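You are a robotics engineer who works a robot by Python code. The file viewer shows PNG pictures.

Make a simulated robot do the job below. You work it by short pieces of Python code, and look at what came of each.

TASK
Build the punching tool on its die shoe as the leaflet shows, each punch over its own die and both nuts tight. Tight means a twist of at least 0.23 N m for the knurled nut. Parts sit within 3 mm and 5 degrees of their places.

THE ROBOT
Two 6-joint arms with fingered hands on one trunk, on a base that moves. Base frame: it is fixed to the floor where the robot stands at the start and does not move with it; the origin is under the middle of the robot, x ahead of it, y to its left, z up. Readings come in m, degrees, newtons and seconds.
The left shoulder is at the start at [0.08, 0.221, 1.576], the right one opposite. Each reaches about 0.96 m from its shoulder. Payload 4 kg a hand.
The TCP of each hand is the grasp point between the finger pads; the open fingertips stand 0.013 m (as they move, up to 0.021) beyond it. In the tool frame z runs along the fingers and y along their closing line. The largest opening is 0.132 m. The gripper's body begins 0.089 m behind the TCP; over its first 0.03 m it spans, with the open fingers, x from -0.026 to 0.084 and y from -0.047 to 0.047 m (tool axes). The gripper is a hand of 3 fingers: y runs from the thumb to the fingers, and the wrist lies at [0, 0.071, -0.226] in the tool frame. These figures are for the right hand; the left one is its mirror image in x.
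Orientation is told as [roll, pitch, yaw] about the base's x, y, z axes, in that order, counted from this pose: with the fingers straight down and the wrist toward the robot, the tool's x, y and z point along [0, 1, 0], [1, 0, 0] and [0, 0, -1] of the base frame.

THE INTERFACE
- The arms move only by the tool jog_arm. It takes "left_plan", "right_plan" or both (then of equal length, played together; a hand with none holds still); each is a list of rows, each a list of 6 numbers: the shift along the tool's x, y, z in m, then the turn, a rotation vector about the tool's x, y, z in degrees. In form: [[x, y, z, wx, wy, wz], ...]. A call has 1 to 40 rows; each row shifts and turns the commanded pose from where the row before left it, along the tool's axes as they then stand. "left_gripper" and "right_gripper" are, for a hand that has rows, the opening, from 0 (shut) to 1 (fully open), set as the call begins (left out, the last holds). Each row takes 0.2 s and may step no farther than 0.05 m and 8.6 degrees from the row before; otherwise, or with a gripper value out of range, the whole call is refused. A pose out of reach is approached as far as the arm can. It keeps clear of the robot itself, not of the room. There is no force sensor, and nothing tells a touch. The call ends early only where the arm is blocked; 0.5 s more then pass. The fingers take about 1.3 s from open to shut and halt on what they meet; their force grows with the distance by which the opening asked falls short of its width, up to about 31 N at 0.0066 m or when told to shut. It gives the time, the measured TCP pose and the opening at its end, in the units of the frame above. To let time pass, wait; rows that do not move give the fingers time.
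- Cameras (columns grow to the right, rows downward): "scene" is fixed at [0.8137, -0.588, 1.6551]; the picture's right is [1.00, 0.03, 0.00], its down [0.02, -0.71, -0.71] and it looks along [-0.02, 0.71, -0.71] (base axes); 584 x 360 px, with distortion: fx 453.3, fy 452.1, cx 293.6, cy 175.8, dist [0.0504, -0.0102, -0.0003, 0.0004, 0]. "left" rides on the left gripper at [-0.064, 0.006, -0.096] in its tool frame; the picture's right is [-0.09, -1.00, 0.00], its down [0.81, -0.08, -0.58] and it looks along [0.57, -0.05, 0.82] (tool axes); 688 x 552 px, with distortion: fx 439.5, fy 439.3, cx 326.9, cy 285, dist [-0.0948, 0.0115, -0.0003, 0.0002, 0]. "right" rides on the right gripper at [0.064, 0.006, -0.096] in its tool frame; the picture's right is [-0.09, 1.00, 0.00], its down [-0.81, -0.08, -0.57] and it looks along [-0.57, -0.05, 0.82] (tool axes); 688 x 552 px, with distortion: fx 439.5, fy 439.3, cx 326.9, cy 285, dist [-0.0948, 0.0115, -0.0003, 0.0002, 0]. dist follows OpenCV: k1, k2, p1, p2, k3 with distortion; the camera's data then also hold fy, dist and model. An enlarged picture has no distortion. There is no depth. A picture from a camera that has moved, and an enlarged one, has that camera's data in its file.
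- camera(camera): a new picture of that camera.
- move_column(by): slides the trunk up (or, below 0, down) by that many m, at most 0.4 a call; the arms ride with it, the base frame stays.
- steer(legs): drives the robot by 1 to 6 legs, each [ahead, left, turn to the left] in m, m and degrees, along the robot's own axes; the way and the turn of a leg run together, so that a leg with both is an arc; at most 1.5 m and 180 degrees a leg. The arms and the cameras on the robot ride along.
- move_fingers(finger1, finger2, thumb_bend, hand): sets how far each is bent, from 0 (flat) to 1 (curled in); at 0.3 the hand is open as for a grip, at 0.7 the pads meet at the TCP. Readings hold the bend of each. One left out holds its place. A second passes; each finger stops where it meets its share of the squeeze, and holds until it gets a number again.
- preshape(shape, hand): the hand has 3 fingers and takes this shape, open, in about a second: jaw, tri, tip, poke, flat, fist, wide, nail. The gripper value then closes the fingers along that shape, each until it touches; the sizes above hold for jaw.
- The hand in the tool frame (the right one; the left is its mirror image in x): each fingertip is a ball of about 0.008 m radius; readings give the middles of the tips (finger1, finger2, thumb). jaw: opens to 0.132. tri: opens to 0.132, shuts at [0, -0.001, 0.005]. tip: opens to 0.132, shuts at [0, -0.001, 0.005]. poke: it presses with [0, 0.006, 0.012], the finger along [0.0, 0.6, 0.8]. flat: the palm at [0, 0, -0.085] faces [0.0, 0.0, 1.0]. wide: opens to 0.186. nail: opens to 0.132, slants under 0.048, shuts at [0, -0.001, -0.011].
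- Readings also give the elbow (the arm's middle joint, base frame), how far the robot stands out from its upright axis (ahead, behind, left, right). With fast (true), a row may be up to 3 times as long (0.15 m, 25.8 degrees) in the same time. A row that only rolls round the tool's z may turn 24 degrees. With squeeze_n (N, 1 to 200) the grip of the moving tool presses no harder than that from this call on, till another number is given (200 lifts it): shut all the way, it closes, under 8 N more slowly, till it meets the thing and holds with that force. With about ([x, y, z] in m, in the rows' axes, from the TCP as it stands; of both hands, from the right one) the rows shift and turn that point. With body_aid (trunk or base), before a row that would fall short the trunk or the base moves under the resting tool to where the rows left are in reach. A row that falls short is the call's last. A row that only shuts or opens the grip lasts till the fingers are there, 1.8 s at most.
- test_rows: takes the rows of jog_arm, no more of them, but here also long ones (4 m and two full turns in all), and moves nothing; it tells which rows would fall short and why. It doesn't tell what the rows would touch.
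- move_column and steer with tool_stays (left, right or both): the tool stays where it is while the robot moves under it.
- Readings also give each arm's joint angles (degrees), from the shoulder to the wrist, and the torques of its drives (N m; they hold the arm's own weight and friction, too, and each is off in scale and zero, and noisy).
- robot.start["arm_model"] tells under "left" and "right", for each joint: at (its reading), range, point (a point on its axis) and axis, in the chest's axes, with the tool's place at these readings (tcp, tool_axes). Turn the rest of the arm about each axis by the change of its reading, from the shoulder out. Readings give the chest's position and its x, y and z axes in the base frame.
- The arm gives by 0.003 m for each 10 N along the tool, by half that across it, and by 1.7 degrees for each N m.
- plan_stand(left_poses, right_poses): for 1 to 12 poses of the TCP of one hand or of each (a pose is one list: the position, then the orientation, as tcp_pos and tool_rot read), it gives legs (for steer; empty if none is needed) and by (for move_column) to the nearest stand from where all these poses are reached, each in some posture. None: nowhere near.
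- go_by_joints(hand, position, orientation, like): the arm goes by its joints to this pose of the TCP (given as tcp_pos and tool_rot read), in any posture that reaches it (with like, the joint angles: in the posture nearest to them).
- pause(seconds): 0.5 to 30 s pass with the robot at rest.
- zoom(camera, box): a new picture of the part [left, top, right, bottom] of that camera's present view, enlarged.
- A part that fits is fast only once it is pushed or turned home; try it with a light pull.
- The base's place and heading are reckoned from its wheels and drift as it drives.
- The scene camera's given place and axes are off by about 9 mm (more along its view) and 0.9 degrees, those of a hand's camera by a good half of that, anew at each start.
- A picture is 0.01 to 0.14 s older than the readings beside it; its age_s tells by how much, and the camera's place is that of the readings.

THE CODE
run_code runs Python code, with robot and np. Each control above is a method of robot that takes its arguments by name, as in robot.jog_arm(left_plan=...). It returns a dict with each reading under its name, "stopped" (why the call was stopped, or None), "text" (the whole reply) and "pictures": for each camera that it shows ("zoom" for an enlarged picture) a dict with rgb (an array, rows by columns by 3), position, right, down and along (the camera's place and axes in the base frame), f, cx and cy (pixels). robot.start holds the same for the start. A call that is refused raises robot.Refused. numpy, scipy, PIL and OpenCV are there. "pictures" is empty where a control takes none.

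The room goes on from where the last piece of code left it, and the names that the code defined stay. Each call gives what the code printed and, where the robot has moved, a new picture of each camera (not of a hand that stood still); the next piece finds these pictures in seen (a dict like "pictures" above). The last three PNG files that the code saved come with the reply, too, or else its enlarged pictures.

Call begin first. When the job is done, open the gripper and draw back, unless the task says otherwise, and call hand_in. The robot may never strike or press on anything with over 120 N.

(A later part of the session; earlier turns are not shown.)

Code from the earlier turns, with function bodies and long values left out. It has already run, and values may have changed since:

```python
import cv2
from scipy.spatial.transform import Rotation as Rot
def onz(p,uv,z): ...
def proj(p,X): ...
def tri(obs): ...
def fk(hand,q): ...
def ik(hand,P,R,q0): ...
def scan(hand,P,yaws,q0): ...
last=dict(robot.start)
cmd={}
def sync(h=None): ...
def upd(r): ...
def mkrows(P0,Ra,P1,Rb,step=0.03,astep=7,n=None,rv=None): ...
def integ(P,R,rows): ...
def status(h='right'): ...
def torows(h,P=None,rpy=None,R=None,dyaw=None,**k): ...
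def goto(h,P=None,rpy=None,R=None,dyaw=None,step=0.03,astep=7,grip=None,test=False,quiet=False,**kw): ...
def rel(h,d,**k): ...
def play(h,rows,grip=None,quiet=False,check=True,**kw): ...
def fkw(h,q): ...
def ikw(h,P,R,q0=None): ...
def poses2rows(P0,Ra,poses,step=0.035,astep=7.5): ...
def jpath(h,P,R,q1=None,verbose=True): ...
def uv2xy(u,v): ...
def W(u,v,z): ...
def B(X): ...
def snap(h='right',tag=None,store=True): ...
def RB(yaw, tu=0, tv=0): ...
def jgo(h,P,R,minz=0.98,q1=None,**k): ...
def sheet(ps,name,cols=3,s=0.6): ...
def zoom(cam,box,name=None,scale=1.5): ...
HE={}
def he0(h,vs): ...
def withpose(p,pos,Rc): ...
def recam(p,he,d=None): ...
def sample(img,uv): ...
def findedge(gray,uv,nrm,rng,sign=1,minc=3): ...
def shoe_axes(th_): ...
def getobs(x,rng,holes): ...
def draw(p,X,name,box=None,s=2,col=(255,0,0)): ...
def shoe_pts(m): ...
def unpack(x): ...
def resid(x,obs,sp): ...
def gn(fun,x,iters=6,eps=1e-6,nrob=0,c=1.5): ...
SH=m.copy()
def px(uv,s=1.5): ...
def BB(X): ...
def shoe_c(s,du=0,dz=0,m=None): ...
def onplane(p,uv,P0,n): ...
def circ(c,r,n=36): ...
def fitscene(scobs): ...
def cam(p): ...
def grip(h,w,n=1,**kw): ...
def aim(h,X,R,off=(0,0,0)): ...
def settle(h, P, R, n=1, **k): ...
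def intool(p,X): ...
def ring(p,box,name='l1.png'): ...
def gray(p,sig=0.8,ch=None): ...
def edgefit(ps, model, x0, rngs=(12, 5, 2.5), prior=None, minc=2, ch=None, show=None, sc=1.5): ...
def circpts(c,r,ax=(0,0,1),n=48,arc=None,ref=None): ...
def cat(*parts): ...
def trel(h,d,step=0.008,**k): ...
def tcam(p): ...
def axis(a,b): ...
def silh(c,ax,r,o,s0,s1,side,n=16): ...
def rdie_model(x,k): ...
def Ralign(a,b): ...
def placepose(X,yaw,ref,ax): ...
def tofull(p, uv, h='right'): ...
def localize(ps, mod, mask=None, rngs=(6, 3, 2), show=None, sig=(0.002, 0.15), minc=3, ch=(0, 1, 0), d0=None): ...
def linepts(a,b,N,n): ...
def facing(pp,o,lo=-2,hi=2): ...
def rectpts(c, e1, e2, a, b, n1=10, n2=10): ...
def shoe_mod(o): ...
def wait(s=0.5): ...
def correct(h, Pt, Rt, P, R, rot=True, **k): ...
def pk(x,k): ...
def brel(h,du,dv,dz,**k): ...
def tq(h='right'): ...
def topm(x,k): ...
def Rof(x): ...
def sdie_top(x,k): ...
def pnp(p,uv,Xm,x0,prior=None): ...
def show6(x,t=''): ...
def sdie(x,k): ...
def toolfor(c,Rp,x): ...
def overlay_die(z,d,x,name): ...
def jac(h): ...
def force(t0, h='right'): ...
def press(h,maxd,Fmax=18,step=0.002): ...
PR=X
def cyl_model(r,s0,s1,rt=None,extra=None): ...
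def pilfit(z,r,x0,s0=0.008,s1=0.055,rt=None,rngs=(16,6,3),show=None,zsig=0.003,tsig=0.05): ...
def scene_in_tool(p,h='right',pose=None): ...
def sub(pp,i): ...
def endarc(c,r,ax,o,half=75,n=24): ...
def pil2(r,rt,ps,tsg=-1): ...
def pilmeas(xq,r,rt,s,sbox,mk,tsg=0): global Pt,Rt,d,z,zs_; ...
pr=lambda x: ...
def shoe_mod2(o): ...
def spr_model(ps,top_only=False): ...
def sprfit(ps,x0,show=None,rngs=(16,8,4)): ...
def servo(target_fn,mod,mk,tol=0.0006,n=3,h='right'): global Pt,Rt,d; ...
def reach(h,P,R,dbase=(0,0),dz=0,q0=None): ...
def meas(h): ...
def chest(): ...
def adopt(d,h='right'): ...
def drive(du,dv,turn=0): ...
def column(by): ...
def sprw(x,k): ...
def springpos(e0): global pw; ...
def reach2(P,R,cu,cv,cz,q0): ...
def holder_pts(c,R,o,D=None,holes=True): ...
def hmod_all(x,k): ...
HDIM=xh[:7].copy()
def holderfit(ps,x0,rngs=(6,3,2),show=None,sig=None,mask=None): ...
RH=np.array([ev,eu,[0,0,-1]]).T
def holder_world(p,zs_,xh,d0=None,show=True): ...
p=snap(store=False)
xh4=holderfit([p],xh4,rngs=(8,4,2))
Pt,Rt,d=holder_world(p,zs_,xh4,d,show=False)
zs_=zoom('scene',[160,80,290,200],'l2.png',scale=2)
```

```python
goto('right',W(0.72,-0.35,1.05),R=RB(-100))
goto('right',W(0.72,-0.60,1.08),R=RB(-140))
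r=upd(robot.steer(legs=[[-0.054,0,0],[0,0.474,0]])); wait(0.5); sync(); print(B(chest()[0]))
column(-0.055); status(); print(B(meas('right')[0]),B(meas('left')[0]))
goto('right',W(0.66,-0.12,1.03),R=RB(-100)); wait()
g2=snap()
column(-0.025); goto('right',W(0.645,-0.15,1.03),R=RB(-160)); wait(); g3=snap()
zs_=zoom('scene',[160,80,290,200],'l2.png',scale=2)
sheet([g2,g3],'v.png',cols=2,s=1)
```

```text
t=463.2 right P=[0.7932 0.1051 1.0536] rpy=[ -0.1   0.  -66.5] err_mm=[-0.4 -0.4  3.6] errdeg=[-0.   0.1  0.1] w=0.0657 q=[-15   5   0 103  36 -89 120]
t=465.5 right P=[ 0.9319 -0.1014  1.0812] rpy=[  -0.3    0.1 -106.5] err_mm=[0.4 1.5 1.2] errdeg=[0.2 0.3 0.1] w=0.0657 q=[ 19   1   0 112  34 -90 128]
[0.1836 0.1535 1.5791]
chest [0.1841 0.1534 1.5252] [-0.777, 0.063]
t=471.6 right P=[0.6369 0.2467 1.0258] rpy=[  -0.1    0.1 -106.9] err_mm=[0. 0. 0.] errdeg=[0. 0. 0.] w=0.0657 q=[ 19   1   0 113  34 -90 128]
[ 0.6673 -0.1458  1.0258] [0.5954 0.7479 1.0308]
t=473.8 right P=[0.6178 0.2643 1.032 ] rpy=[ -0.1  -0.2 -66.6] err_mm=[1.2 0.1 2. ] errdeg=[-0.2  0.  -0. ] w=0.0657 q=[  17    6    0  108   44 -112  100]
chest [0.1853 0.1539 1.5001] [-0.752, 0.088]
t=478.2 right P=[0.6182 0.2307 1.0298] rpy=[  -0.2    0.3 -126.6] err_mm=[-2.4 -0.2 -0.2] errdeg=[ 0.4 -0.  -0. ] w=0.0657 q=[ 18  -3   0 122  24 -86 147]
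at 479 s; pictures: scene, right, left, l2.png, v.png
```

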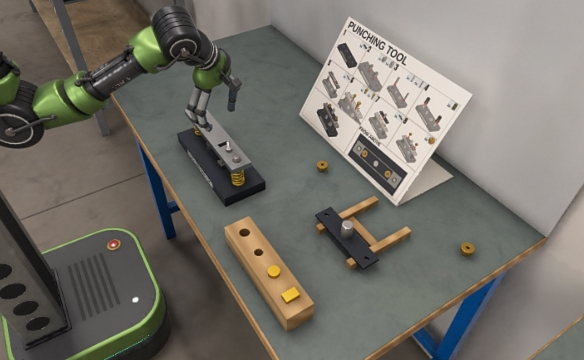

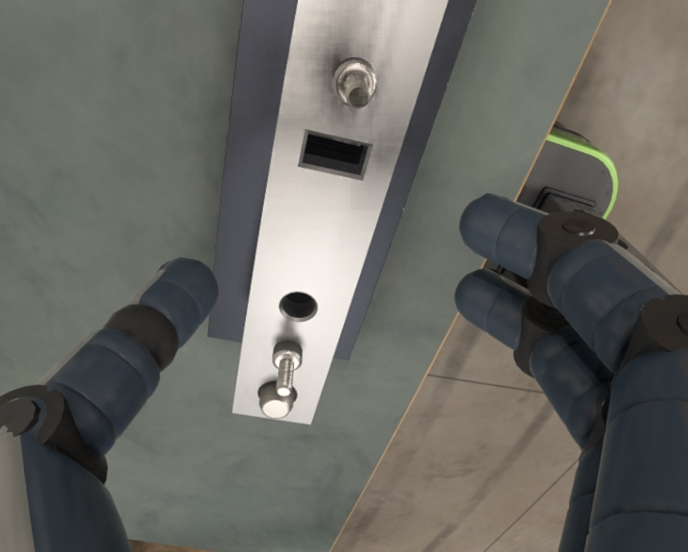

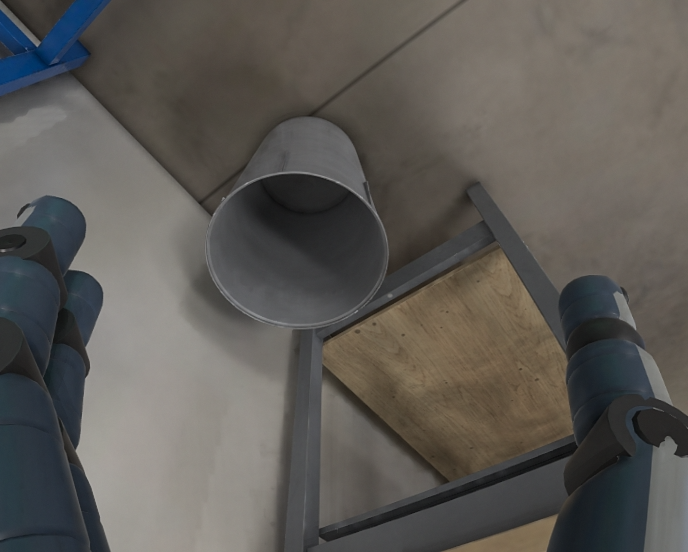

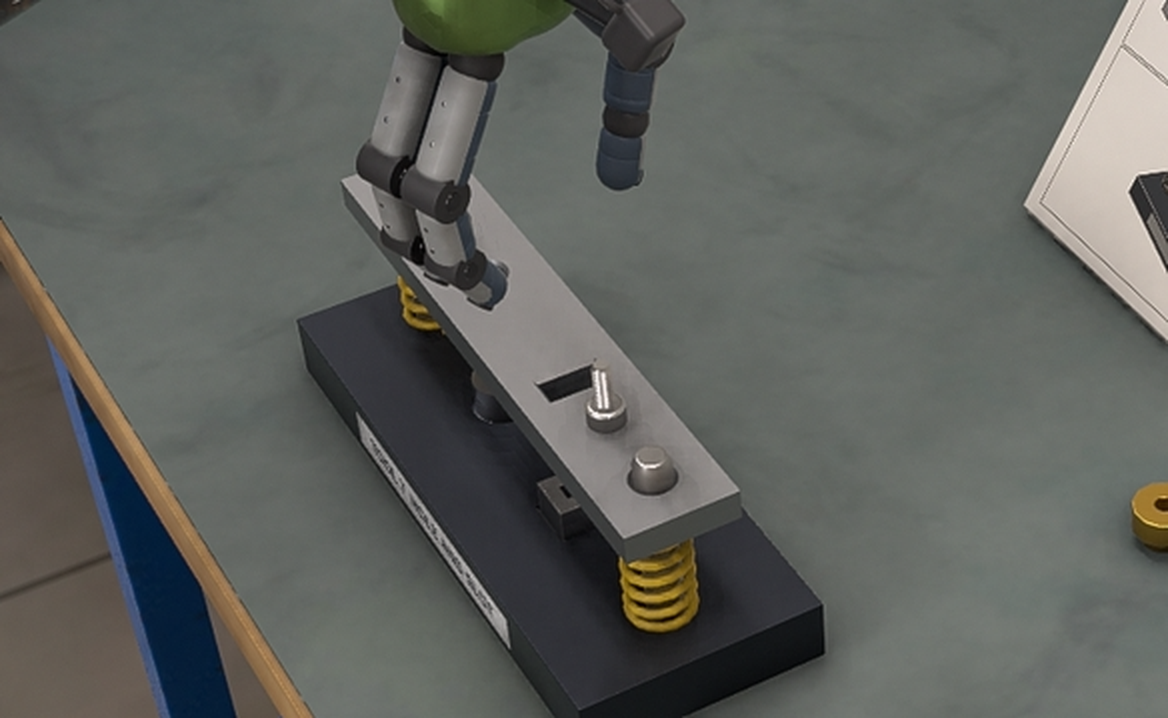

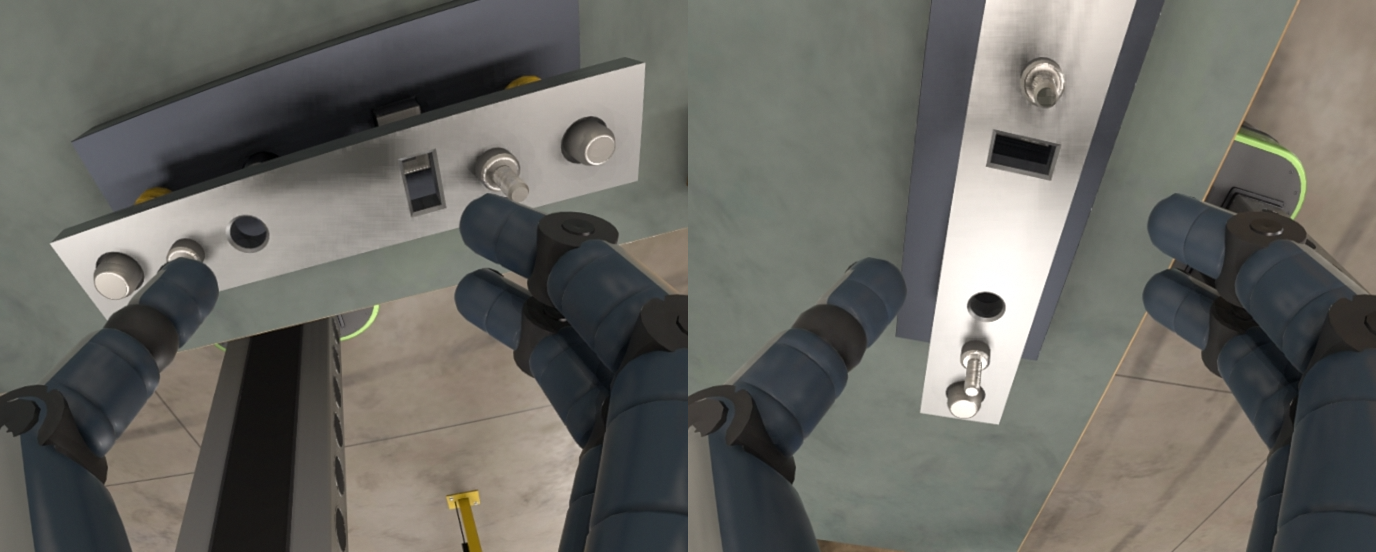

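```python
HZ=0.0705
for p_,a,b in ((g3,(298,305),(335,154)),(g2,(249,233),(421,183))):
    print(B(onz(cam(p_),[a],SH[2]+HZ)[0]-shoe_c(.04,0,HZ))*1000,B(onz(cam(p_),[b],SH[2]+HZ)[0]-shoe_c(-.04,0,HZ))*1000)
HW=np.r_[shoe_c(0,0,HZ),0,0,0]
HOLD={'round':True,'rect':True}
def holder_mod(o,hw=None):
    hw=HW if hw is None else hw
    R=Rof(hw)@RH; e1,e2,e3=R.T; c=hw[:3]; D=HDIM
    parts=[facing(rectpts(c,e1,e2,D[0],D[1],90,18),o,0.03)+(-1,)]
    if HOLD['round']: parts.append(circpts(c+e1*.04,D[3],e3,n=36,ref=e1)+(1,))
    if HOLD['rect']: parts.append(rectpts(c-e1*.04,e1,e2,D[5],D[6],8,14)+(1,))
    return cat(*parts)
m66=np.zeros((552,688),np.uint8)
cv2.fillPoly(m66,[np.array([(0,370),(95,320),(160,248),(228,250),(228,320),(125,460),(150,552),(0,552)]),np.array([(450,185),(620,200),(688,280),(688,552),(540,552),(560,450),(445,330)])],1)
e0=onz(cam(g3),[(298,305)],SH[2]+HZ)[0]-shoe_c(.04,0,HZ)
Pt,Rt,d=localize([g3],holder_mod,m66,rngs=(10,5,3,2),sig=(0.005,0.3),d0=np.r_[-e0,0,0,0],show=['l1.png'])
Pt2,Rt2,d2=localize([g2],holder_mod,m66,rngs=(10,5,3,2),sig=(0.005,0.3),d0=d,show=['l2.png'])
```

```text
[-1.4455 -0.9966  0.    ] [-1.7222 -0.5751  0.    ]
[-0.1377 -1.2889  0.    ] [ 0.2107 -0.0075  0.    ]
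  loc n=256 med=0.45 inl=1.00 d_mm=[ 1.3   1.28 -0.22] deg=[-0.19 -0.01  0.05] sd=[0.21 0.15 0.11]
  loc n=144 med=0.46 inl=1.00 d_mm=[-0.12  0.69 -0.67] deg=[-0.12  0.04  0.04] sd=[0.17 0.13 0.05]
at 479 s; pictures: l1.png, l2.png
```

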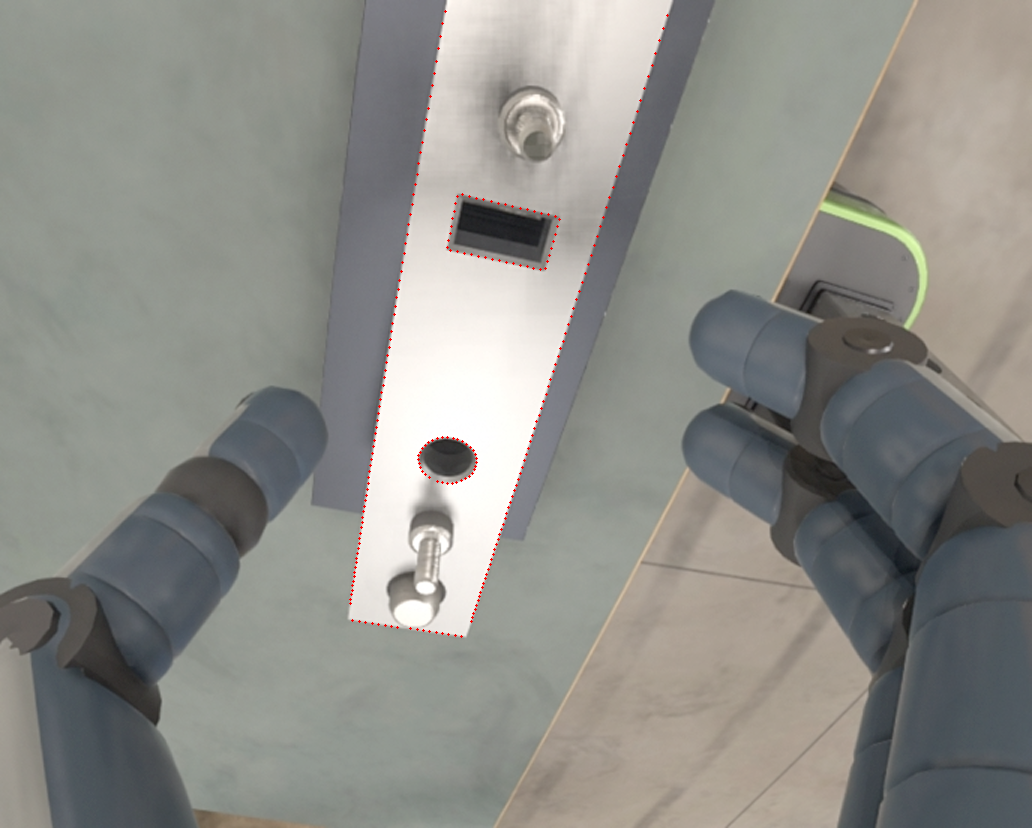

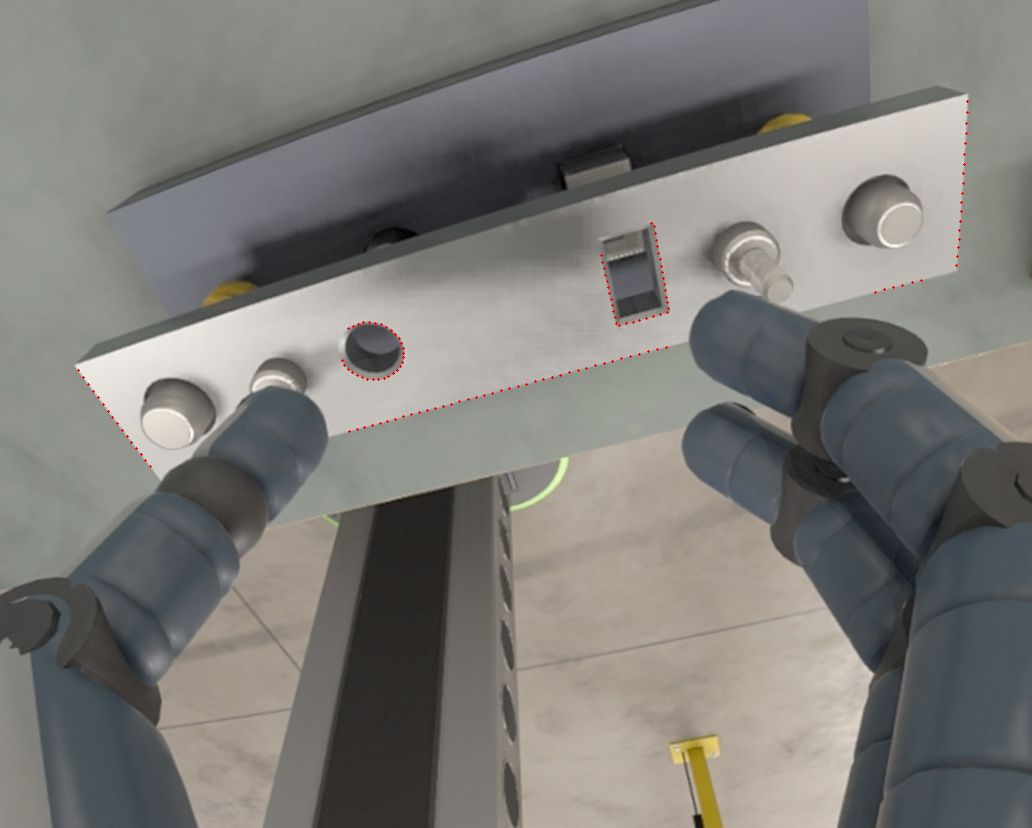

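```python
grip('right',0.042)
Rg=RB(-165)
goto('right',W(0.62,-0.35,1.02),R=Rg)
goto('right',aim('right',np.r_[PR[:2],0.98],Rg,(0,0.002,0)),R=Rg); wait(); k1=snap()
goto('right',aim('right',np.r_[PR[:2],0.935],Rg,(0,0.002,0)),R=Rg,step=0.012); wait(1); k2=snap()
z=zoom('right',[250,150,430,300],'l1.png'); zs_=zoom('scene',[235,240,332,315],'l2.png',scale=2)
print(intool(z,PR))
```

```text
w 0.0426 bend [0.57, 0.58, 0.57] tips [[0.0125, 0.0292, 0.0057], [-0.0124, 0.0279, 0.0052], [-0.0005, -0.0301, 0.0038]]
t=482.1 right P=[0.7086 0.0528 1.0206] rpy=[  -0.1    0.1 -131.3] err_mm=[-1.6  2.5  0.6] errdeg=[0.1 0.  0.3] w=0.0423 q=[ 45   8   0 107  34 -93 128]
t=484.5 right P=[ 0.7716 -0.0914  0.9801] rpy=[  -0.1    0.1 -131.3] err_mm=[1.5 2.9 0.1] errdeg=[0.1 0.  0.3] w=0.0423 q=[ 59  23   0  80  39 -90 110]
t=486.2 right P=[ 0.7709 -0.0919  0.9337] rpy=[  -0.2    0.1 -131.3] err_mm=[ 0.8  2.4 -1.3] errdeg=[0.2 0.1 0.3] w=0.0423 q=[ 59  22   0  73  39 -85 105]
[0.0012 0.0042 0.0247]
at 487 s; pictures: scene, right, l1.png, l2.png
```

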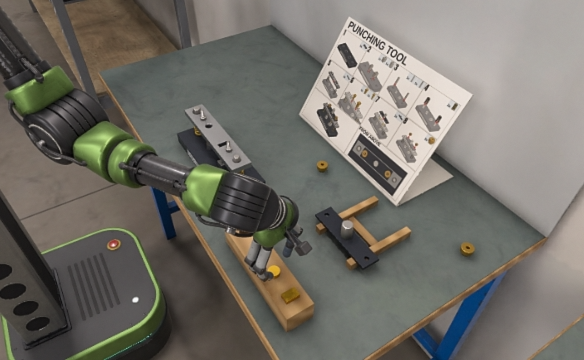

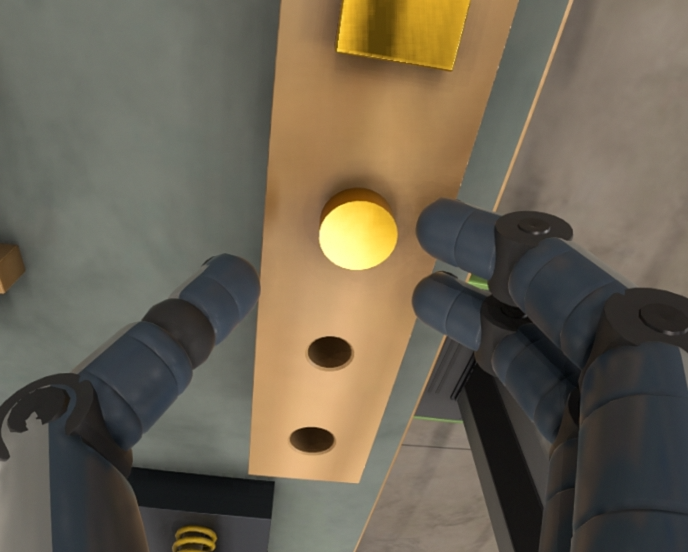

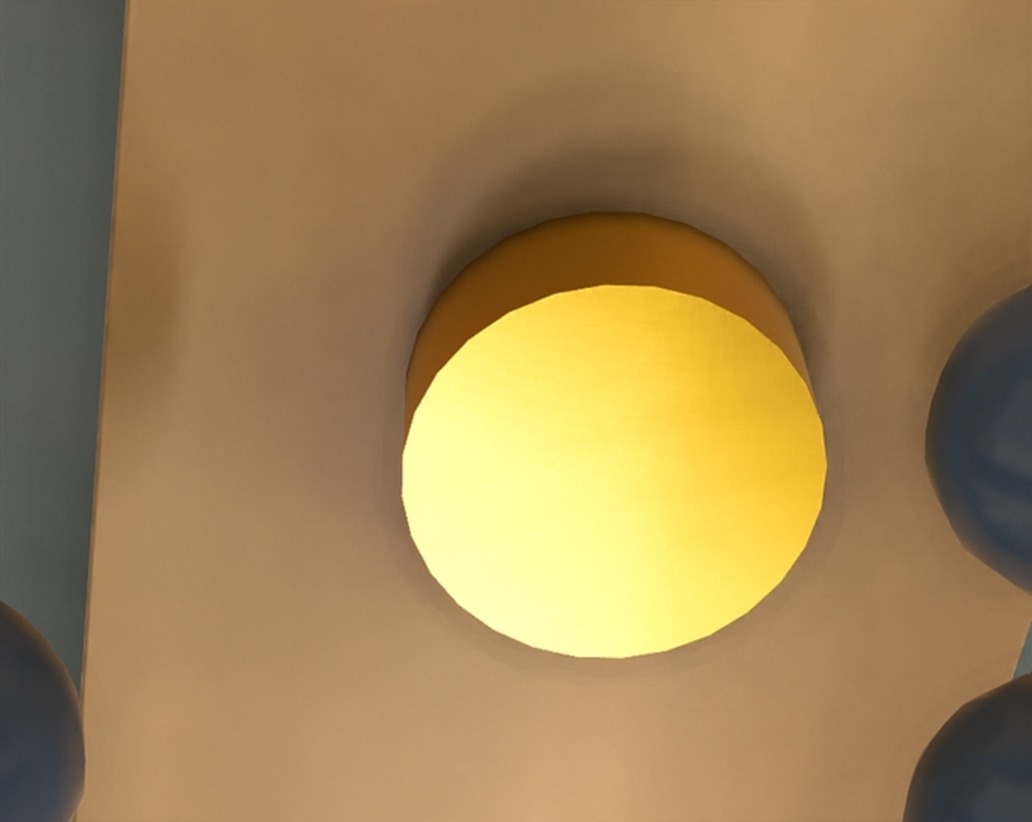

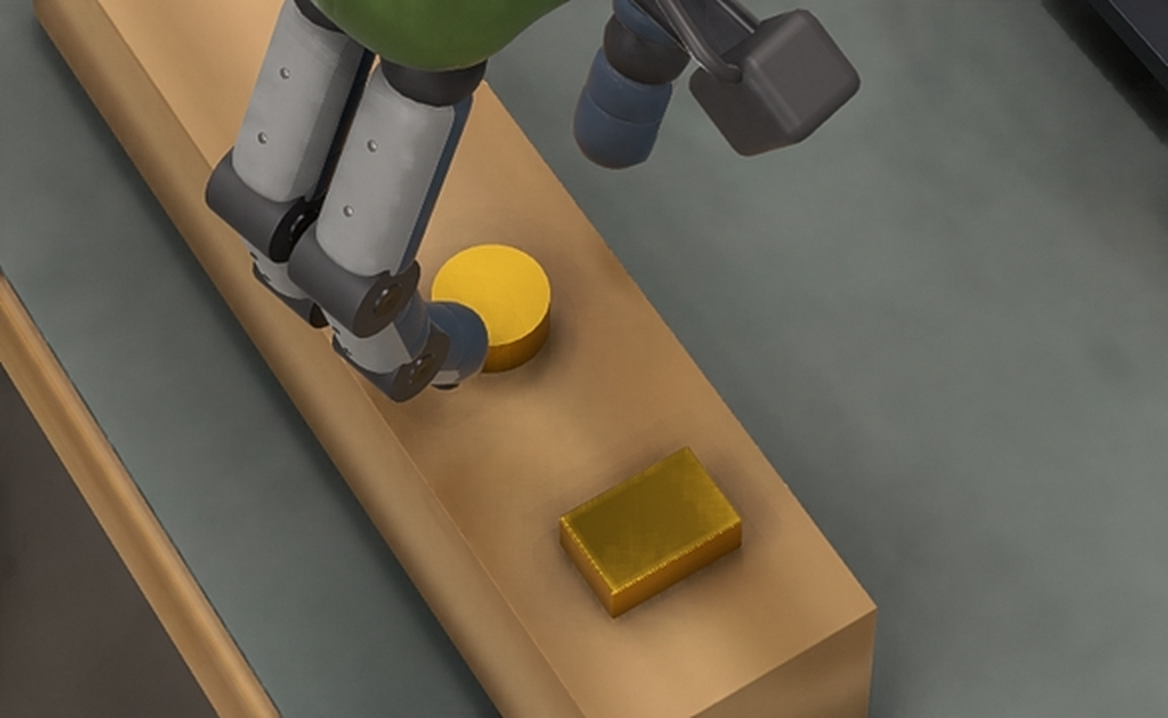

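```python
tz=tcam(z); c0=onplane(tz,[px((614,474))],np.array([0,0,0.024]),np.array([0,0,1.]))[0]
def head_model(x,k): 
    ax=axis(x[3],x[4]); return cat(circpts(x[:3],0.01195,ax)+(-1,),endarc(x[:3]+ax*x[5],0.01195,ax,HE['right'][0],half=70)+(0,))
x0=np.r_[c0,0,0,0.010]
xk=edgefit([tz],head_model,x0,rngs=(16,6,3),prior=lambda x:(x-x0)/np.array([.01,.01,.01,.002,.002,.003]),show='l1.png',ch=(0.5,0.5,0)); print(xk*1000, B(z['tcp'][0]+z['tcp'][1]@xk[:3]))
trel('right',[xk[0]-0.0003,xk[1]-0.002,0]); trel('right',[0,0,xk[2]-0.008],step=0.006); wait()
z=zoom('right',[250,170,430,340])
x0=np.array([0,0.002,0.008,0,0,xk[5]])
xk=edgefit([tcam(z)],head_model,x0,rngs=(24,8,3),prior=lambda x:(x-x0)/np.array([.01,.01,.01,.002,.002,.001]),ch=(0.5,0.5,0),show='l1.png'); print(xk*1000)
```

```text
fit n=65 med=0.19px inl=0.97
[ 1.1452  7.7437 23.629  -0.2672 -0.0367  9.9957] [ 0.5848 -0.5051  0.9102]
t=487.8 right P=[ 0.7666 -0.0968  0.9347] rpy=[  -0.1    0.1 -131.3] err_mm=[-0.3  2.4 -0.3] errdeg=[0.1 0.  0.3] w=0.0423 q=[ 60  22   0  73  39 -85 104]
t=488.7 right P=[ 0.7674 -0.096   0.9179] rpy=[  -0.2    0.1 -131.3] err_mm=[ 0.5  3.2 -1.5] errdeg=[0.2 0.1 0.3] w=0.0423 q=[ 60  22   0  70  39 -83 103]
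  fit n=72 med=0.31px inl=0.99
[ 0.4772  2.0428  7.4156 -0.0138 -0.3093  9.1393]
at 489 s; pictures: scene, right, l1.png
```

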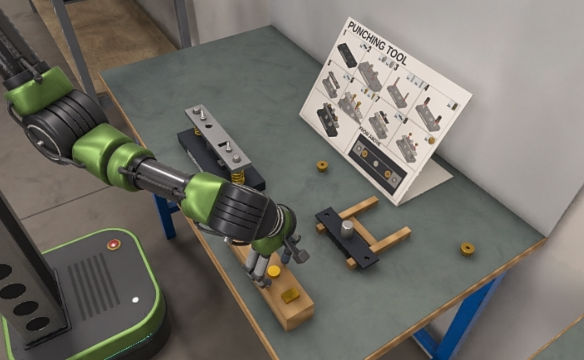

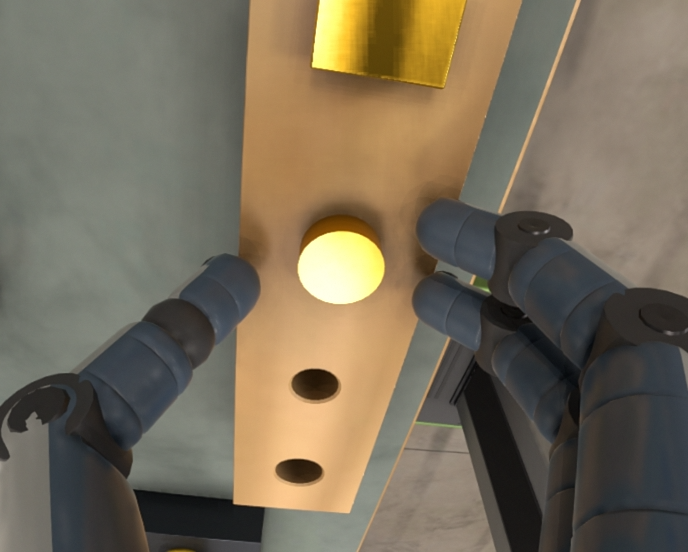

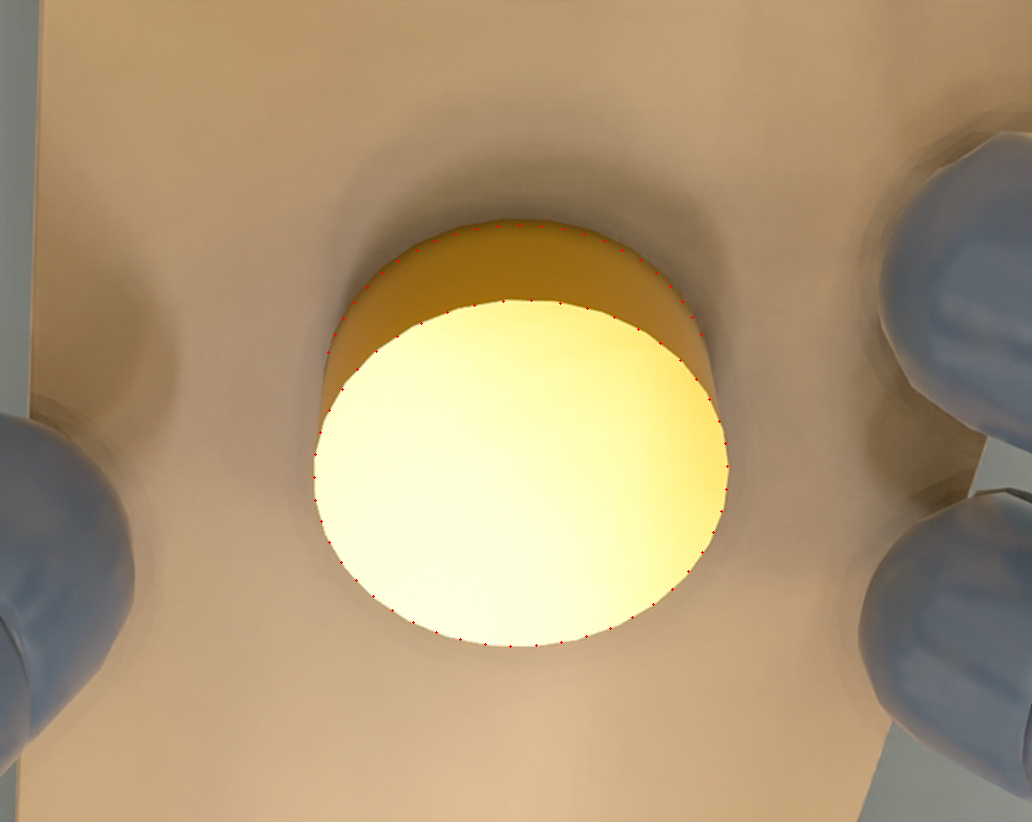

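```python
grip('right',0.033)
goto('right',R=cmd['right'][1]@Rot.from_rotvec([np.radians(-2),0,0]).as_matrix()); wait()
dd=press('right',0.010,Fmax=3,step=0.0015)
z=zoom('right',[250,170,430,340])
def headfit(z,x0,show=None,rngs=(16,6,3)):
    x0=np.r_[x0[:5],0.010]
    x=edgefit([tcam(z)],head_model,x0,rngs=rngs,prior=lambda x:(x-x0)/np.array([.01,.01,.01,.05,.05,.0003]),ch=(0.5,0.5,0),show=show); print(np.round(x[:3]*1000,2),np.round(np.degrees(x[3:5]),2)); return x
xk=headfit(z,np.array([0,0.002,0.002,0,np.radians(-2)]))
grip('right',0,squeeze_n=10); wait(1)
z=zoom('right',[250,170,430,340],'l1.png'); xk=headfit(z,xk)
brel('right',0,0,0.012,step=0.003); wait(2); print(last['right_fingertips'])
z=zoom('right',[250,170,430,340],'l2.png'); xk=headfit(z,xk)
```

```text
w 0.0336 bend [0.6, 0.6, 0.6] tips [[0.0128, 0.0235, 0.0051], [-0.0112, 0.0238, 0.0049], [-0.0003, -0.0252, 0.0044]]
t=491.2 right P=[ 0.7663 -0.0976  0.9176] rpy=[  -0.2   -1.5 -131.3] err_mm=[-0.6  1.6 -1.8] errdeg=[ 0.5 -0.2  0.3] w=0.0331 q=[ 59  23   0  70  37 -83 104]
  d=2 z=0.9173 ez=-0.6 F=[-0.5  0.4  0.8]
  d=3 z=0.9153 ez=-1.1 F=[ 0.1  0.2 -0.7]
  d=5 z=0.9138 ez=-1.1 F=[-0.4 -1.2  2.5]
  d=6 z=0.9139 ez=0.5 F=[ 0.4 -1.   6.3]
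  fit n=72 med=0.25px inl=0.96
[-0.76  2.47  4.29] [-0.28 -1.39]
w 0.0163 bend [0.67, 0.66, 0.64] tips [[0.0118, 0.0134, 0.0054], [-0.012, 0.0144, 0.0059], [0.0005, -0.0169, 0.0034]]
  fit n=48 med=0.41px inl=0.92
[-0.26  1.59  4.01] [-0.32 -1.18]
t=497.5 right P=[ 0.7663 -0.096   0.9224] rpy=[  -0.2   -1.4 -131.3] err_mm=[-0.6  3.2 -3. ] errdeg=[ 0.6 -0.2  0.3] w=0.0161 q=[ 59  23   0  71  37 -84 104]
[[0.0118, 0.0134, 0.0054], [-0.012, 0.0144, 0.0059], [0.0005, -0.0169, 0.0034]]
  fit n=43 med=0.20px inl=0.95
[-0.06  1.55  3.92] [ 0.18 -1.47]
at 499 s; pictures: scene, right, l1.png, l2.png
```

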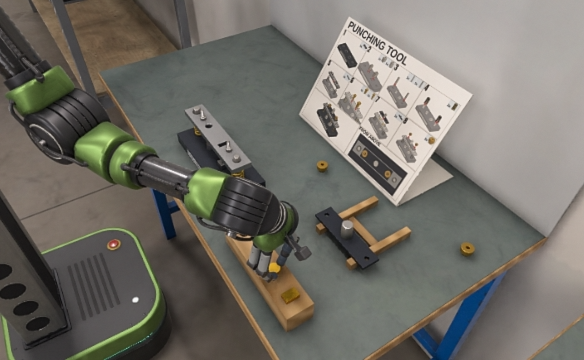

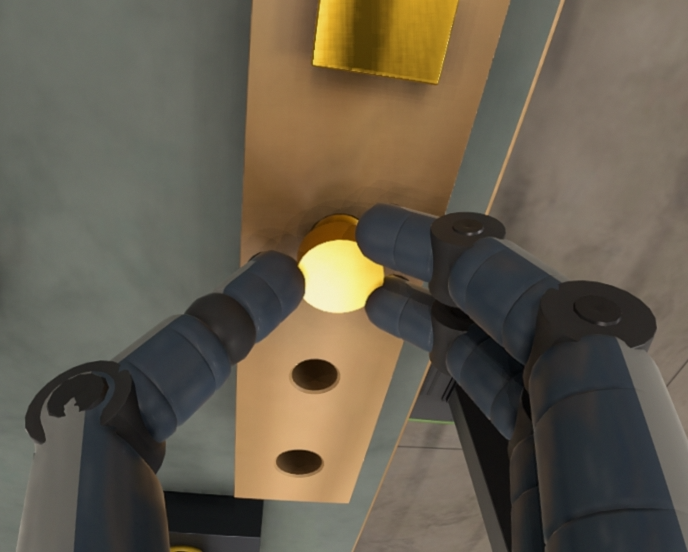

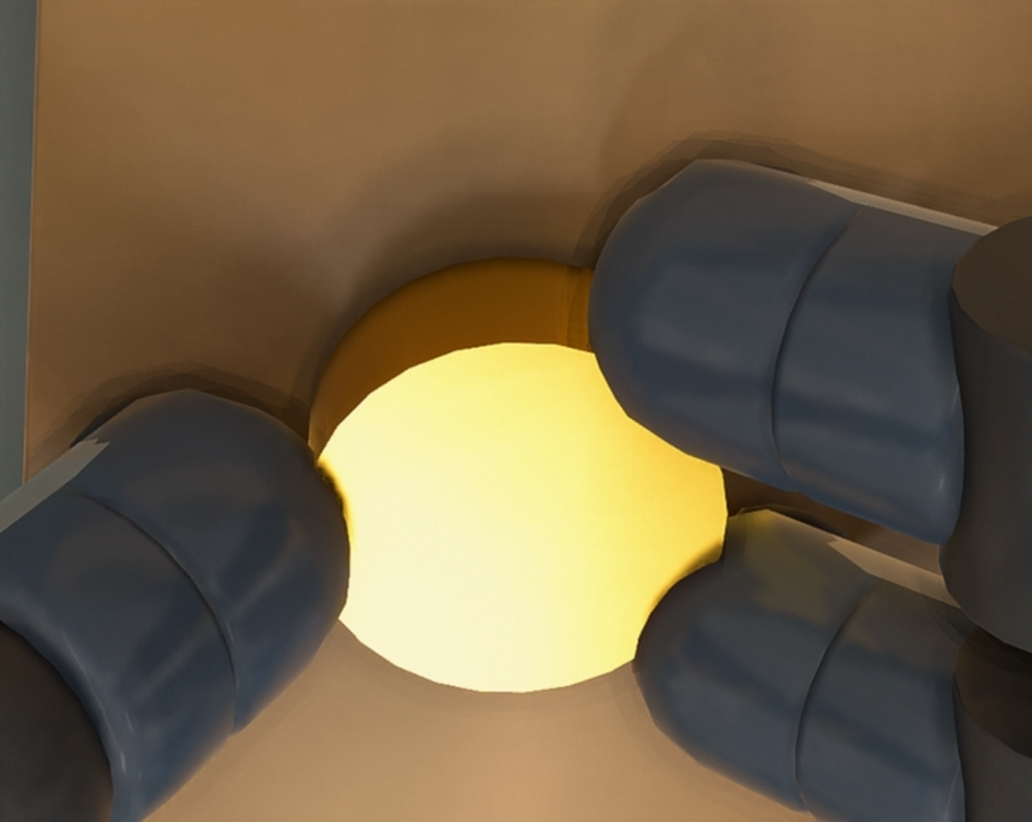

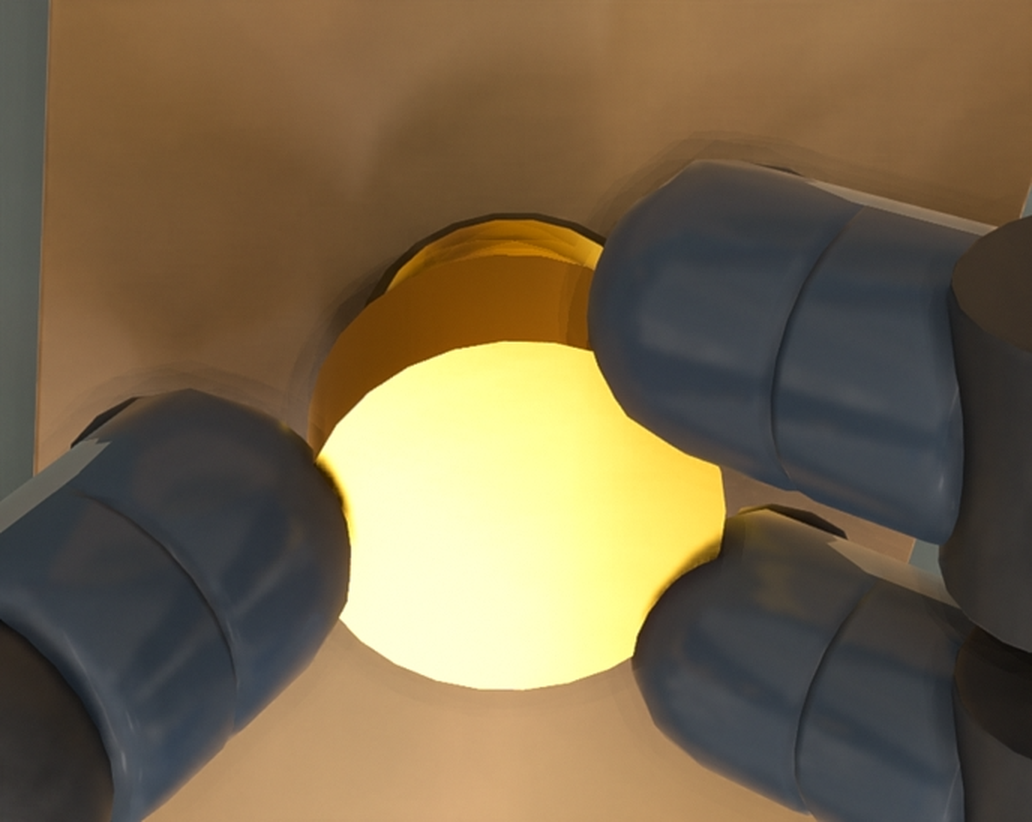

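```python
for i in range(3):
    brel('right',0,0,0.012,step=0.012,quiet=True); brel('right',0,0,-0.012,step=0.012,quiet=True); wait(5)
    z=zoom('right',[250,170,430,340]); xk=headfit(z,xk,rngs=(8,4,3)); print(last['right_fingertips'])
```

```text
fit n=42 med=0.21px inl=1.00
[-0.02  1.57  3.87] [ 0.27 -1.5 ]
[[0.0118, 0.0134, 0.0054], [-0.012, 0.0144, 0.0059], [0.0005, -0.0169, 0.0034]]
  fit n=43 med=0.27px inl=0.98
[0.06 1.35 3.71] [ 0.39 -0.52]
[[0.0118, 0.0134, 0.0054], [-0.012, 0.0144, 0.0059], [0.0002, -0.0179, 0.0037]]
  fit n=44 med=0.17px inl=1.00
[0.1  1.55 3.67] [-0.21 -0.93]
[[0.0118, 0.0134, 0.0054], [-0.012, 0.0144, 0.0059], [-0.0007, -0.0175, 0.0026]]
at 519 s; pictures: scene, 971_zoom.png, 977_zoom.png, 983_zoom.png
```

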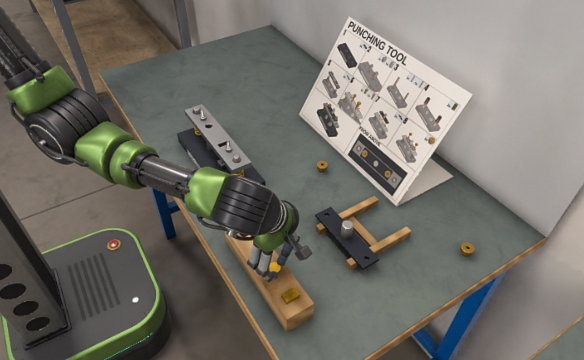

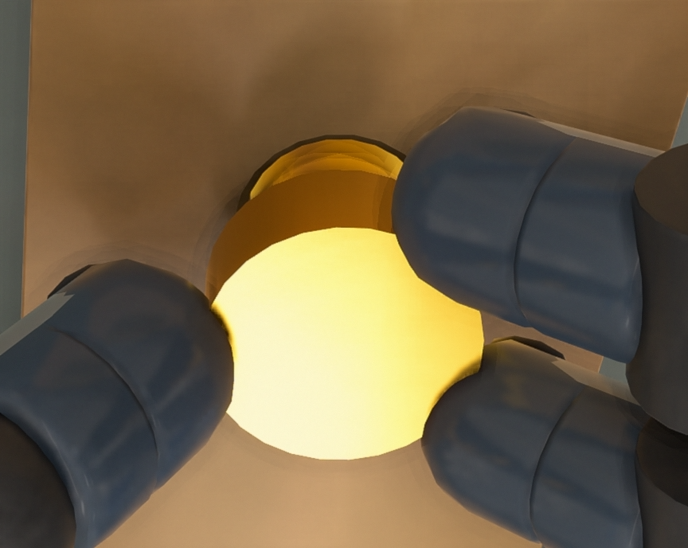

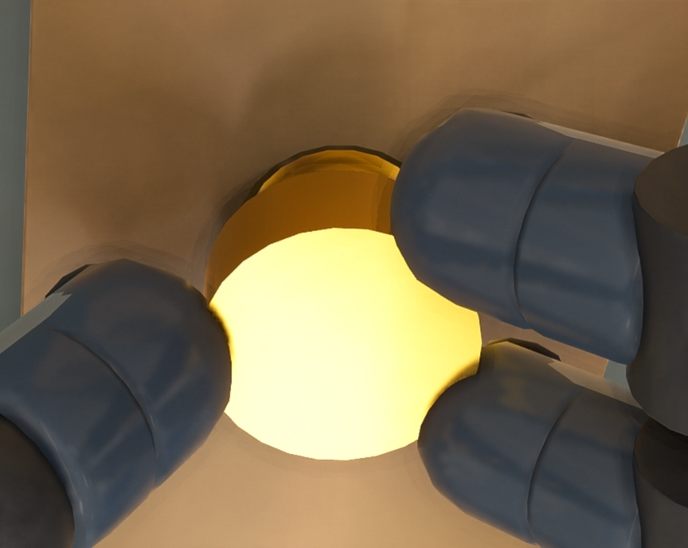

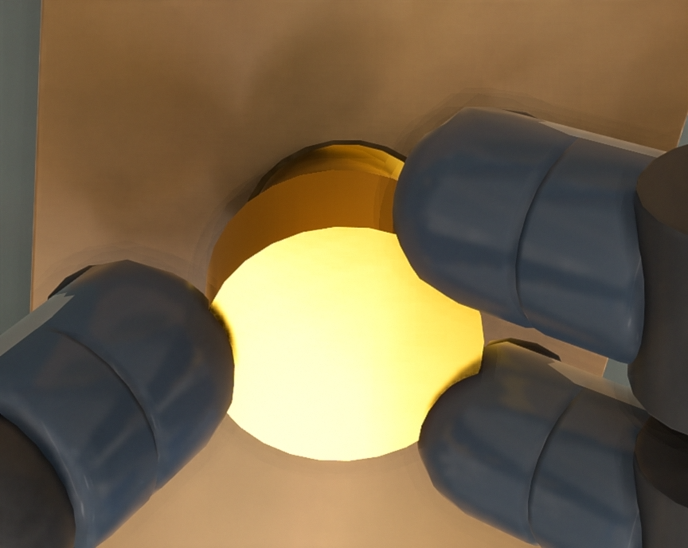

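```python
brel('right',0,0,0.055,step=0.006); wait(1)
z=zoom('right',[250,150,430,330],'l1.png'); xk=headfit(z,xk,rngs=(8,4,3)); zs_=zoom('scene',[230,220,327,290],'l2.png',scale=2)
```

```text
t=521.1 right P=[ 0.7675 -0.0987  0.9784] rpy=[  -0.2   -1.4 -131.3] err_mm=[ 0.6  0.5 -2. ] errdeg=[ 0.6 -0.2  0.3] w=0.0165 q=[ 59  23   0  80  37 -91 110]
  fit n=42 med=0.19px inl=0.98
[0.03 1.54 3.81] [-0.36 -1.35]
at 522 s; pictures: scene, right, l1.png, l2.png
```

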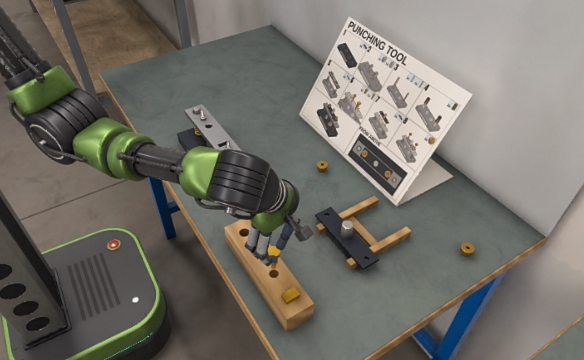

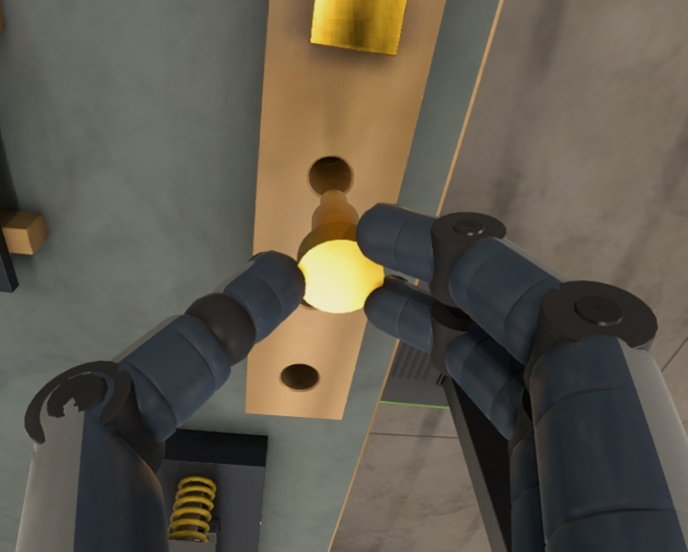

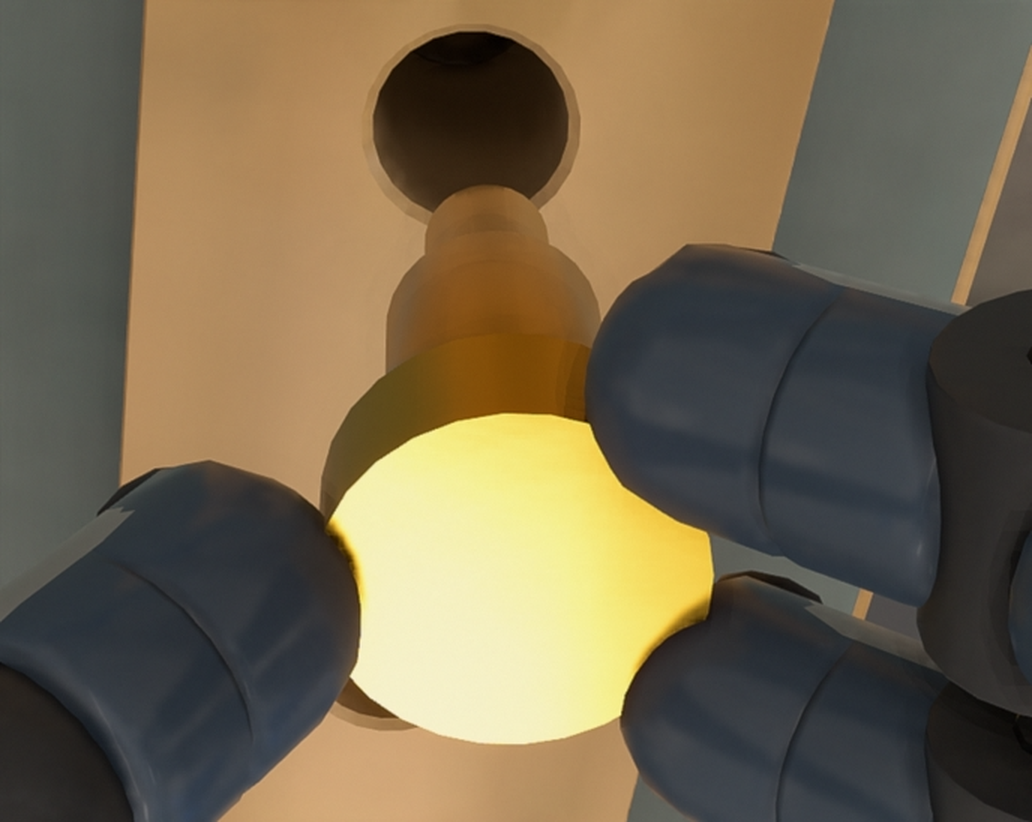

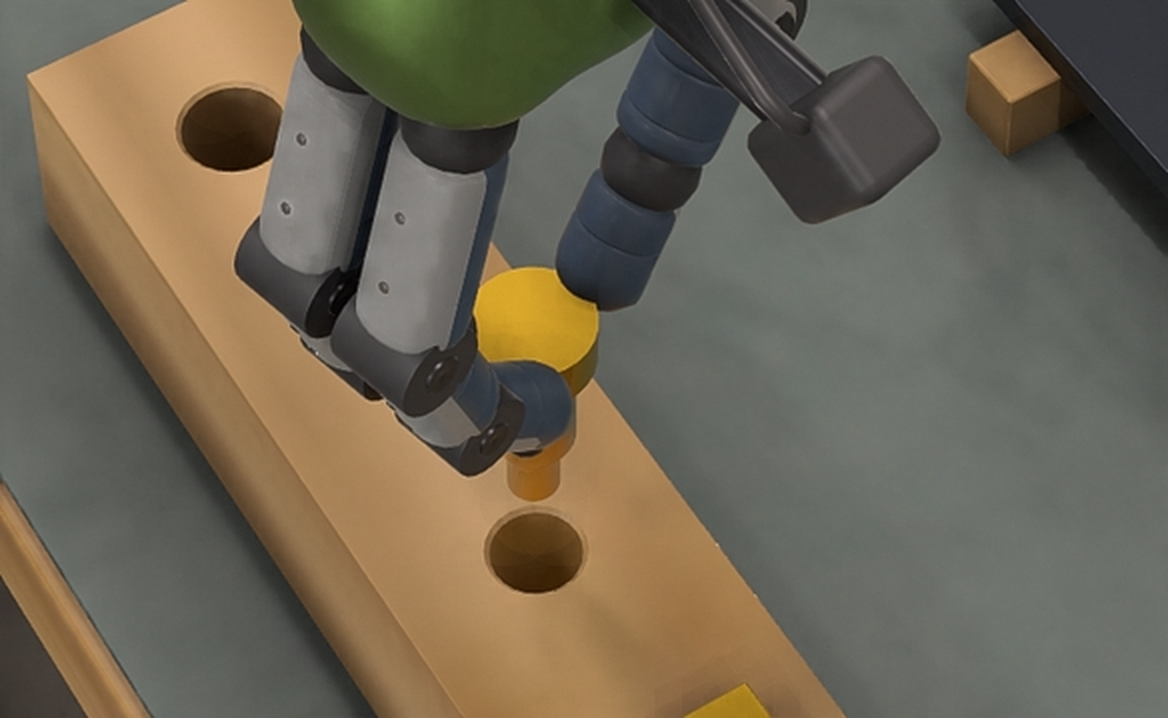

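```python
ps=[tcam(z),scene_in_tool(zs_)]
t1,e=tri([(ps[0],px((520,580))),(ps[1],px((535,316),2))]); t2,e2=tri([(ps[0],px((487,245))),(ps[1],px((533,481),2))]); print(t1,e,t2,e2,t2-t1)
def rp_model(x,k):
    c=x[:3];ax=axis(x[3],x[4]);o=HE['right'][0]
    return cat(circpts(c,0.01195,ax,n=30,arc=(-75,20),ref=o-c)+(-1,),circpts(c,0.01195,ax,n=20,arc=(140,230),ref=o-c)+(-1,),endarc(c+ax*0.010,0.01195,ax,o,half=70)+(0,),endarc(c+ax*x[5],0.00795,ax,o,half=85,n=30)+(0,),endarc(c+ax*x[6],0.00495,ax,o,half=85)+(0,))
x0=np.r_[xk[:5],0.038,0.054]
draw(tcam(z),rp_model(x0,0)[0],'l1.png',s=1.5);
```

```text
[ 0.0076  0.0022 -0.0071] [array([-0.8,  4.6]), array([0.4, 1. ])] [0.0038 0.0006 0.0464] [array([-1.3, -8.3]), array([-1.8, -1.9])] [-0.0038 -0.0016  0.0535]
at 522 s; pictures: l1.png
```

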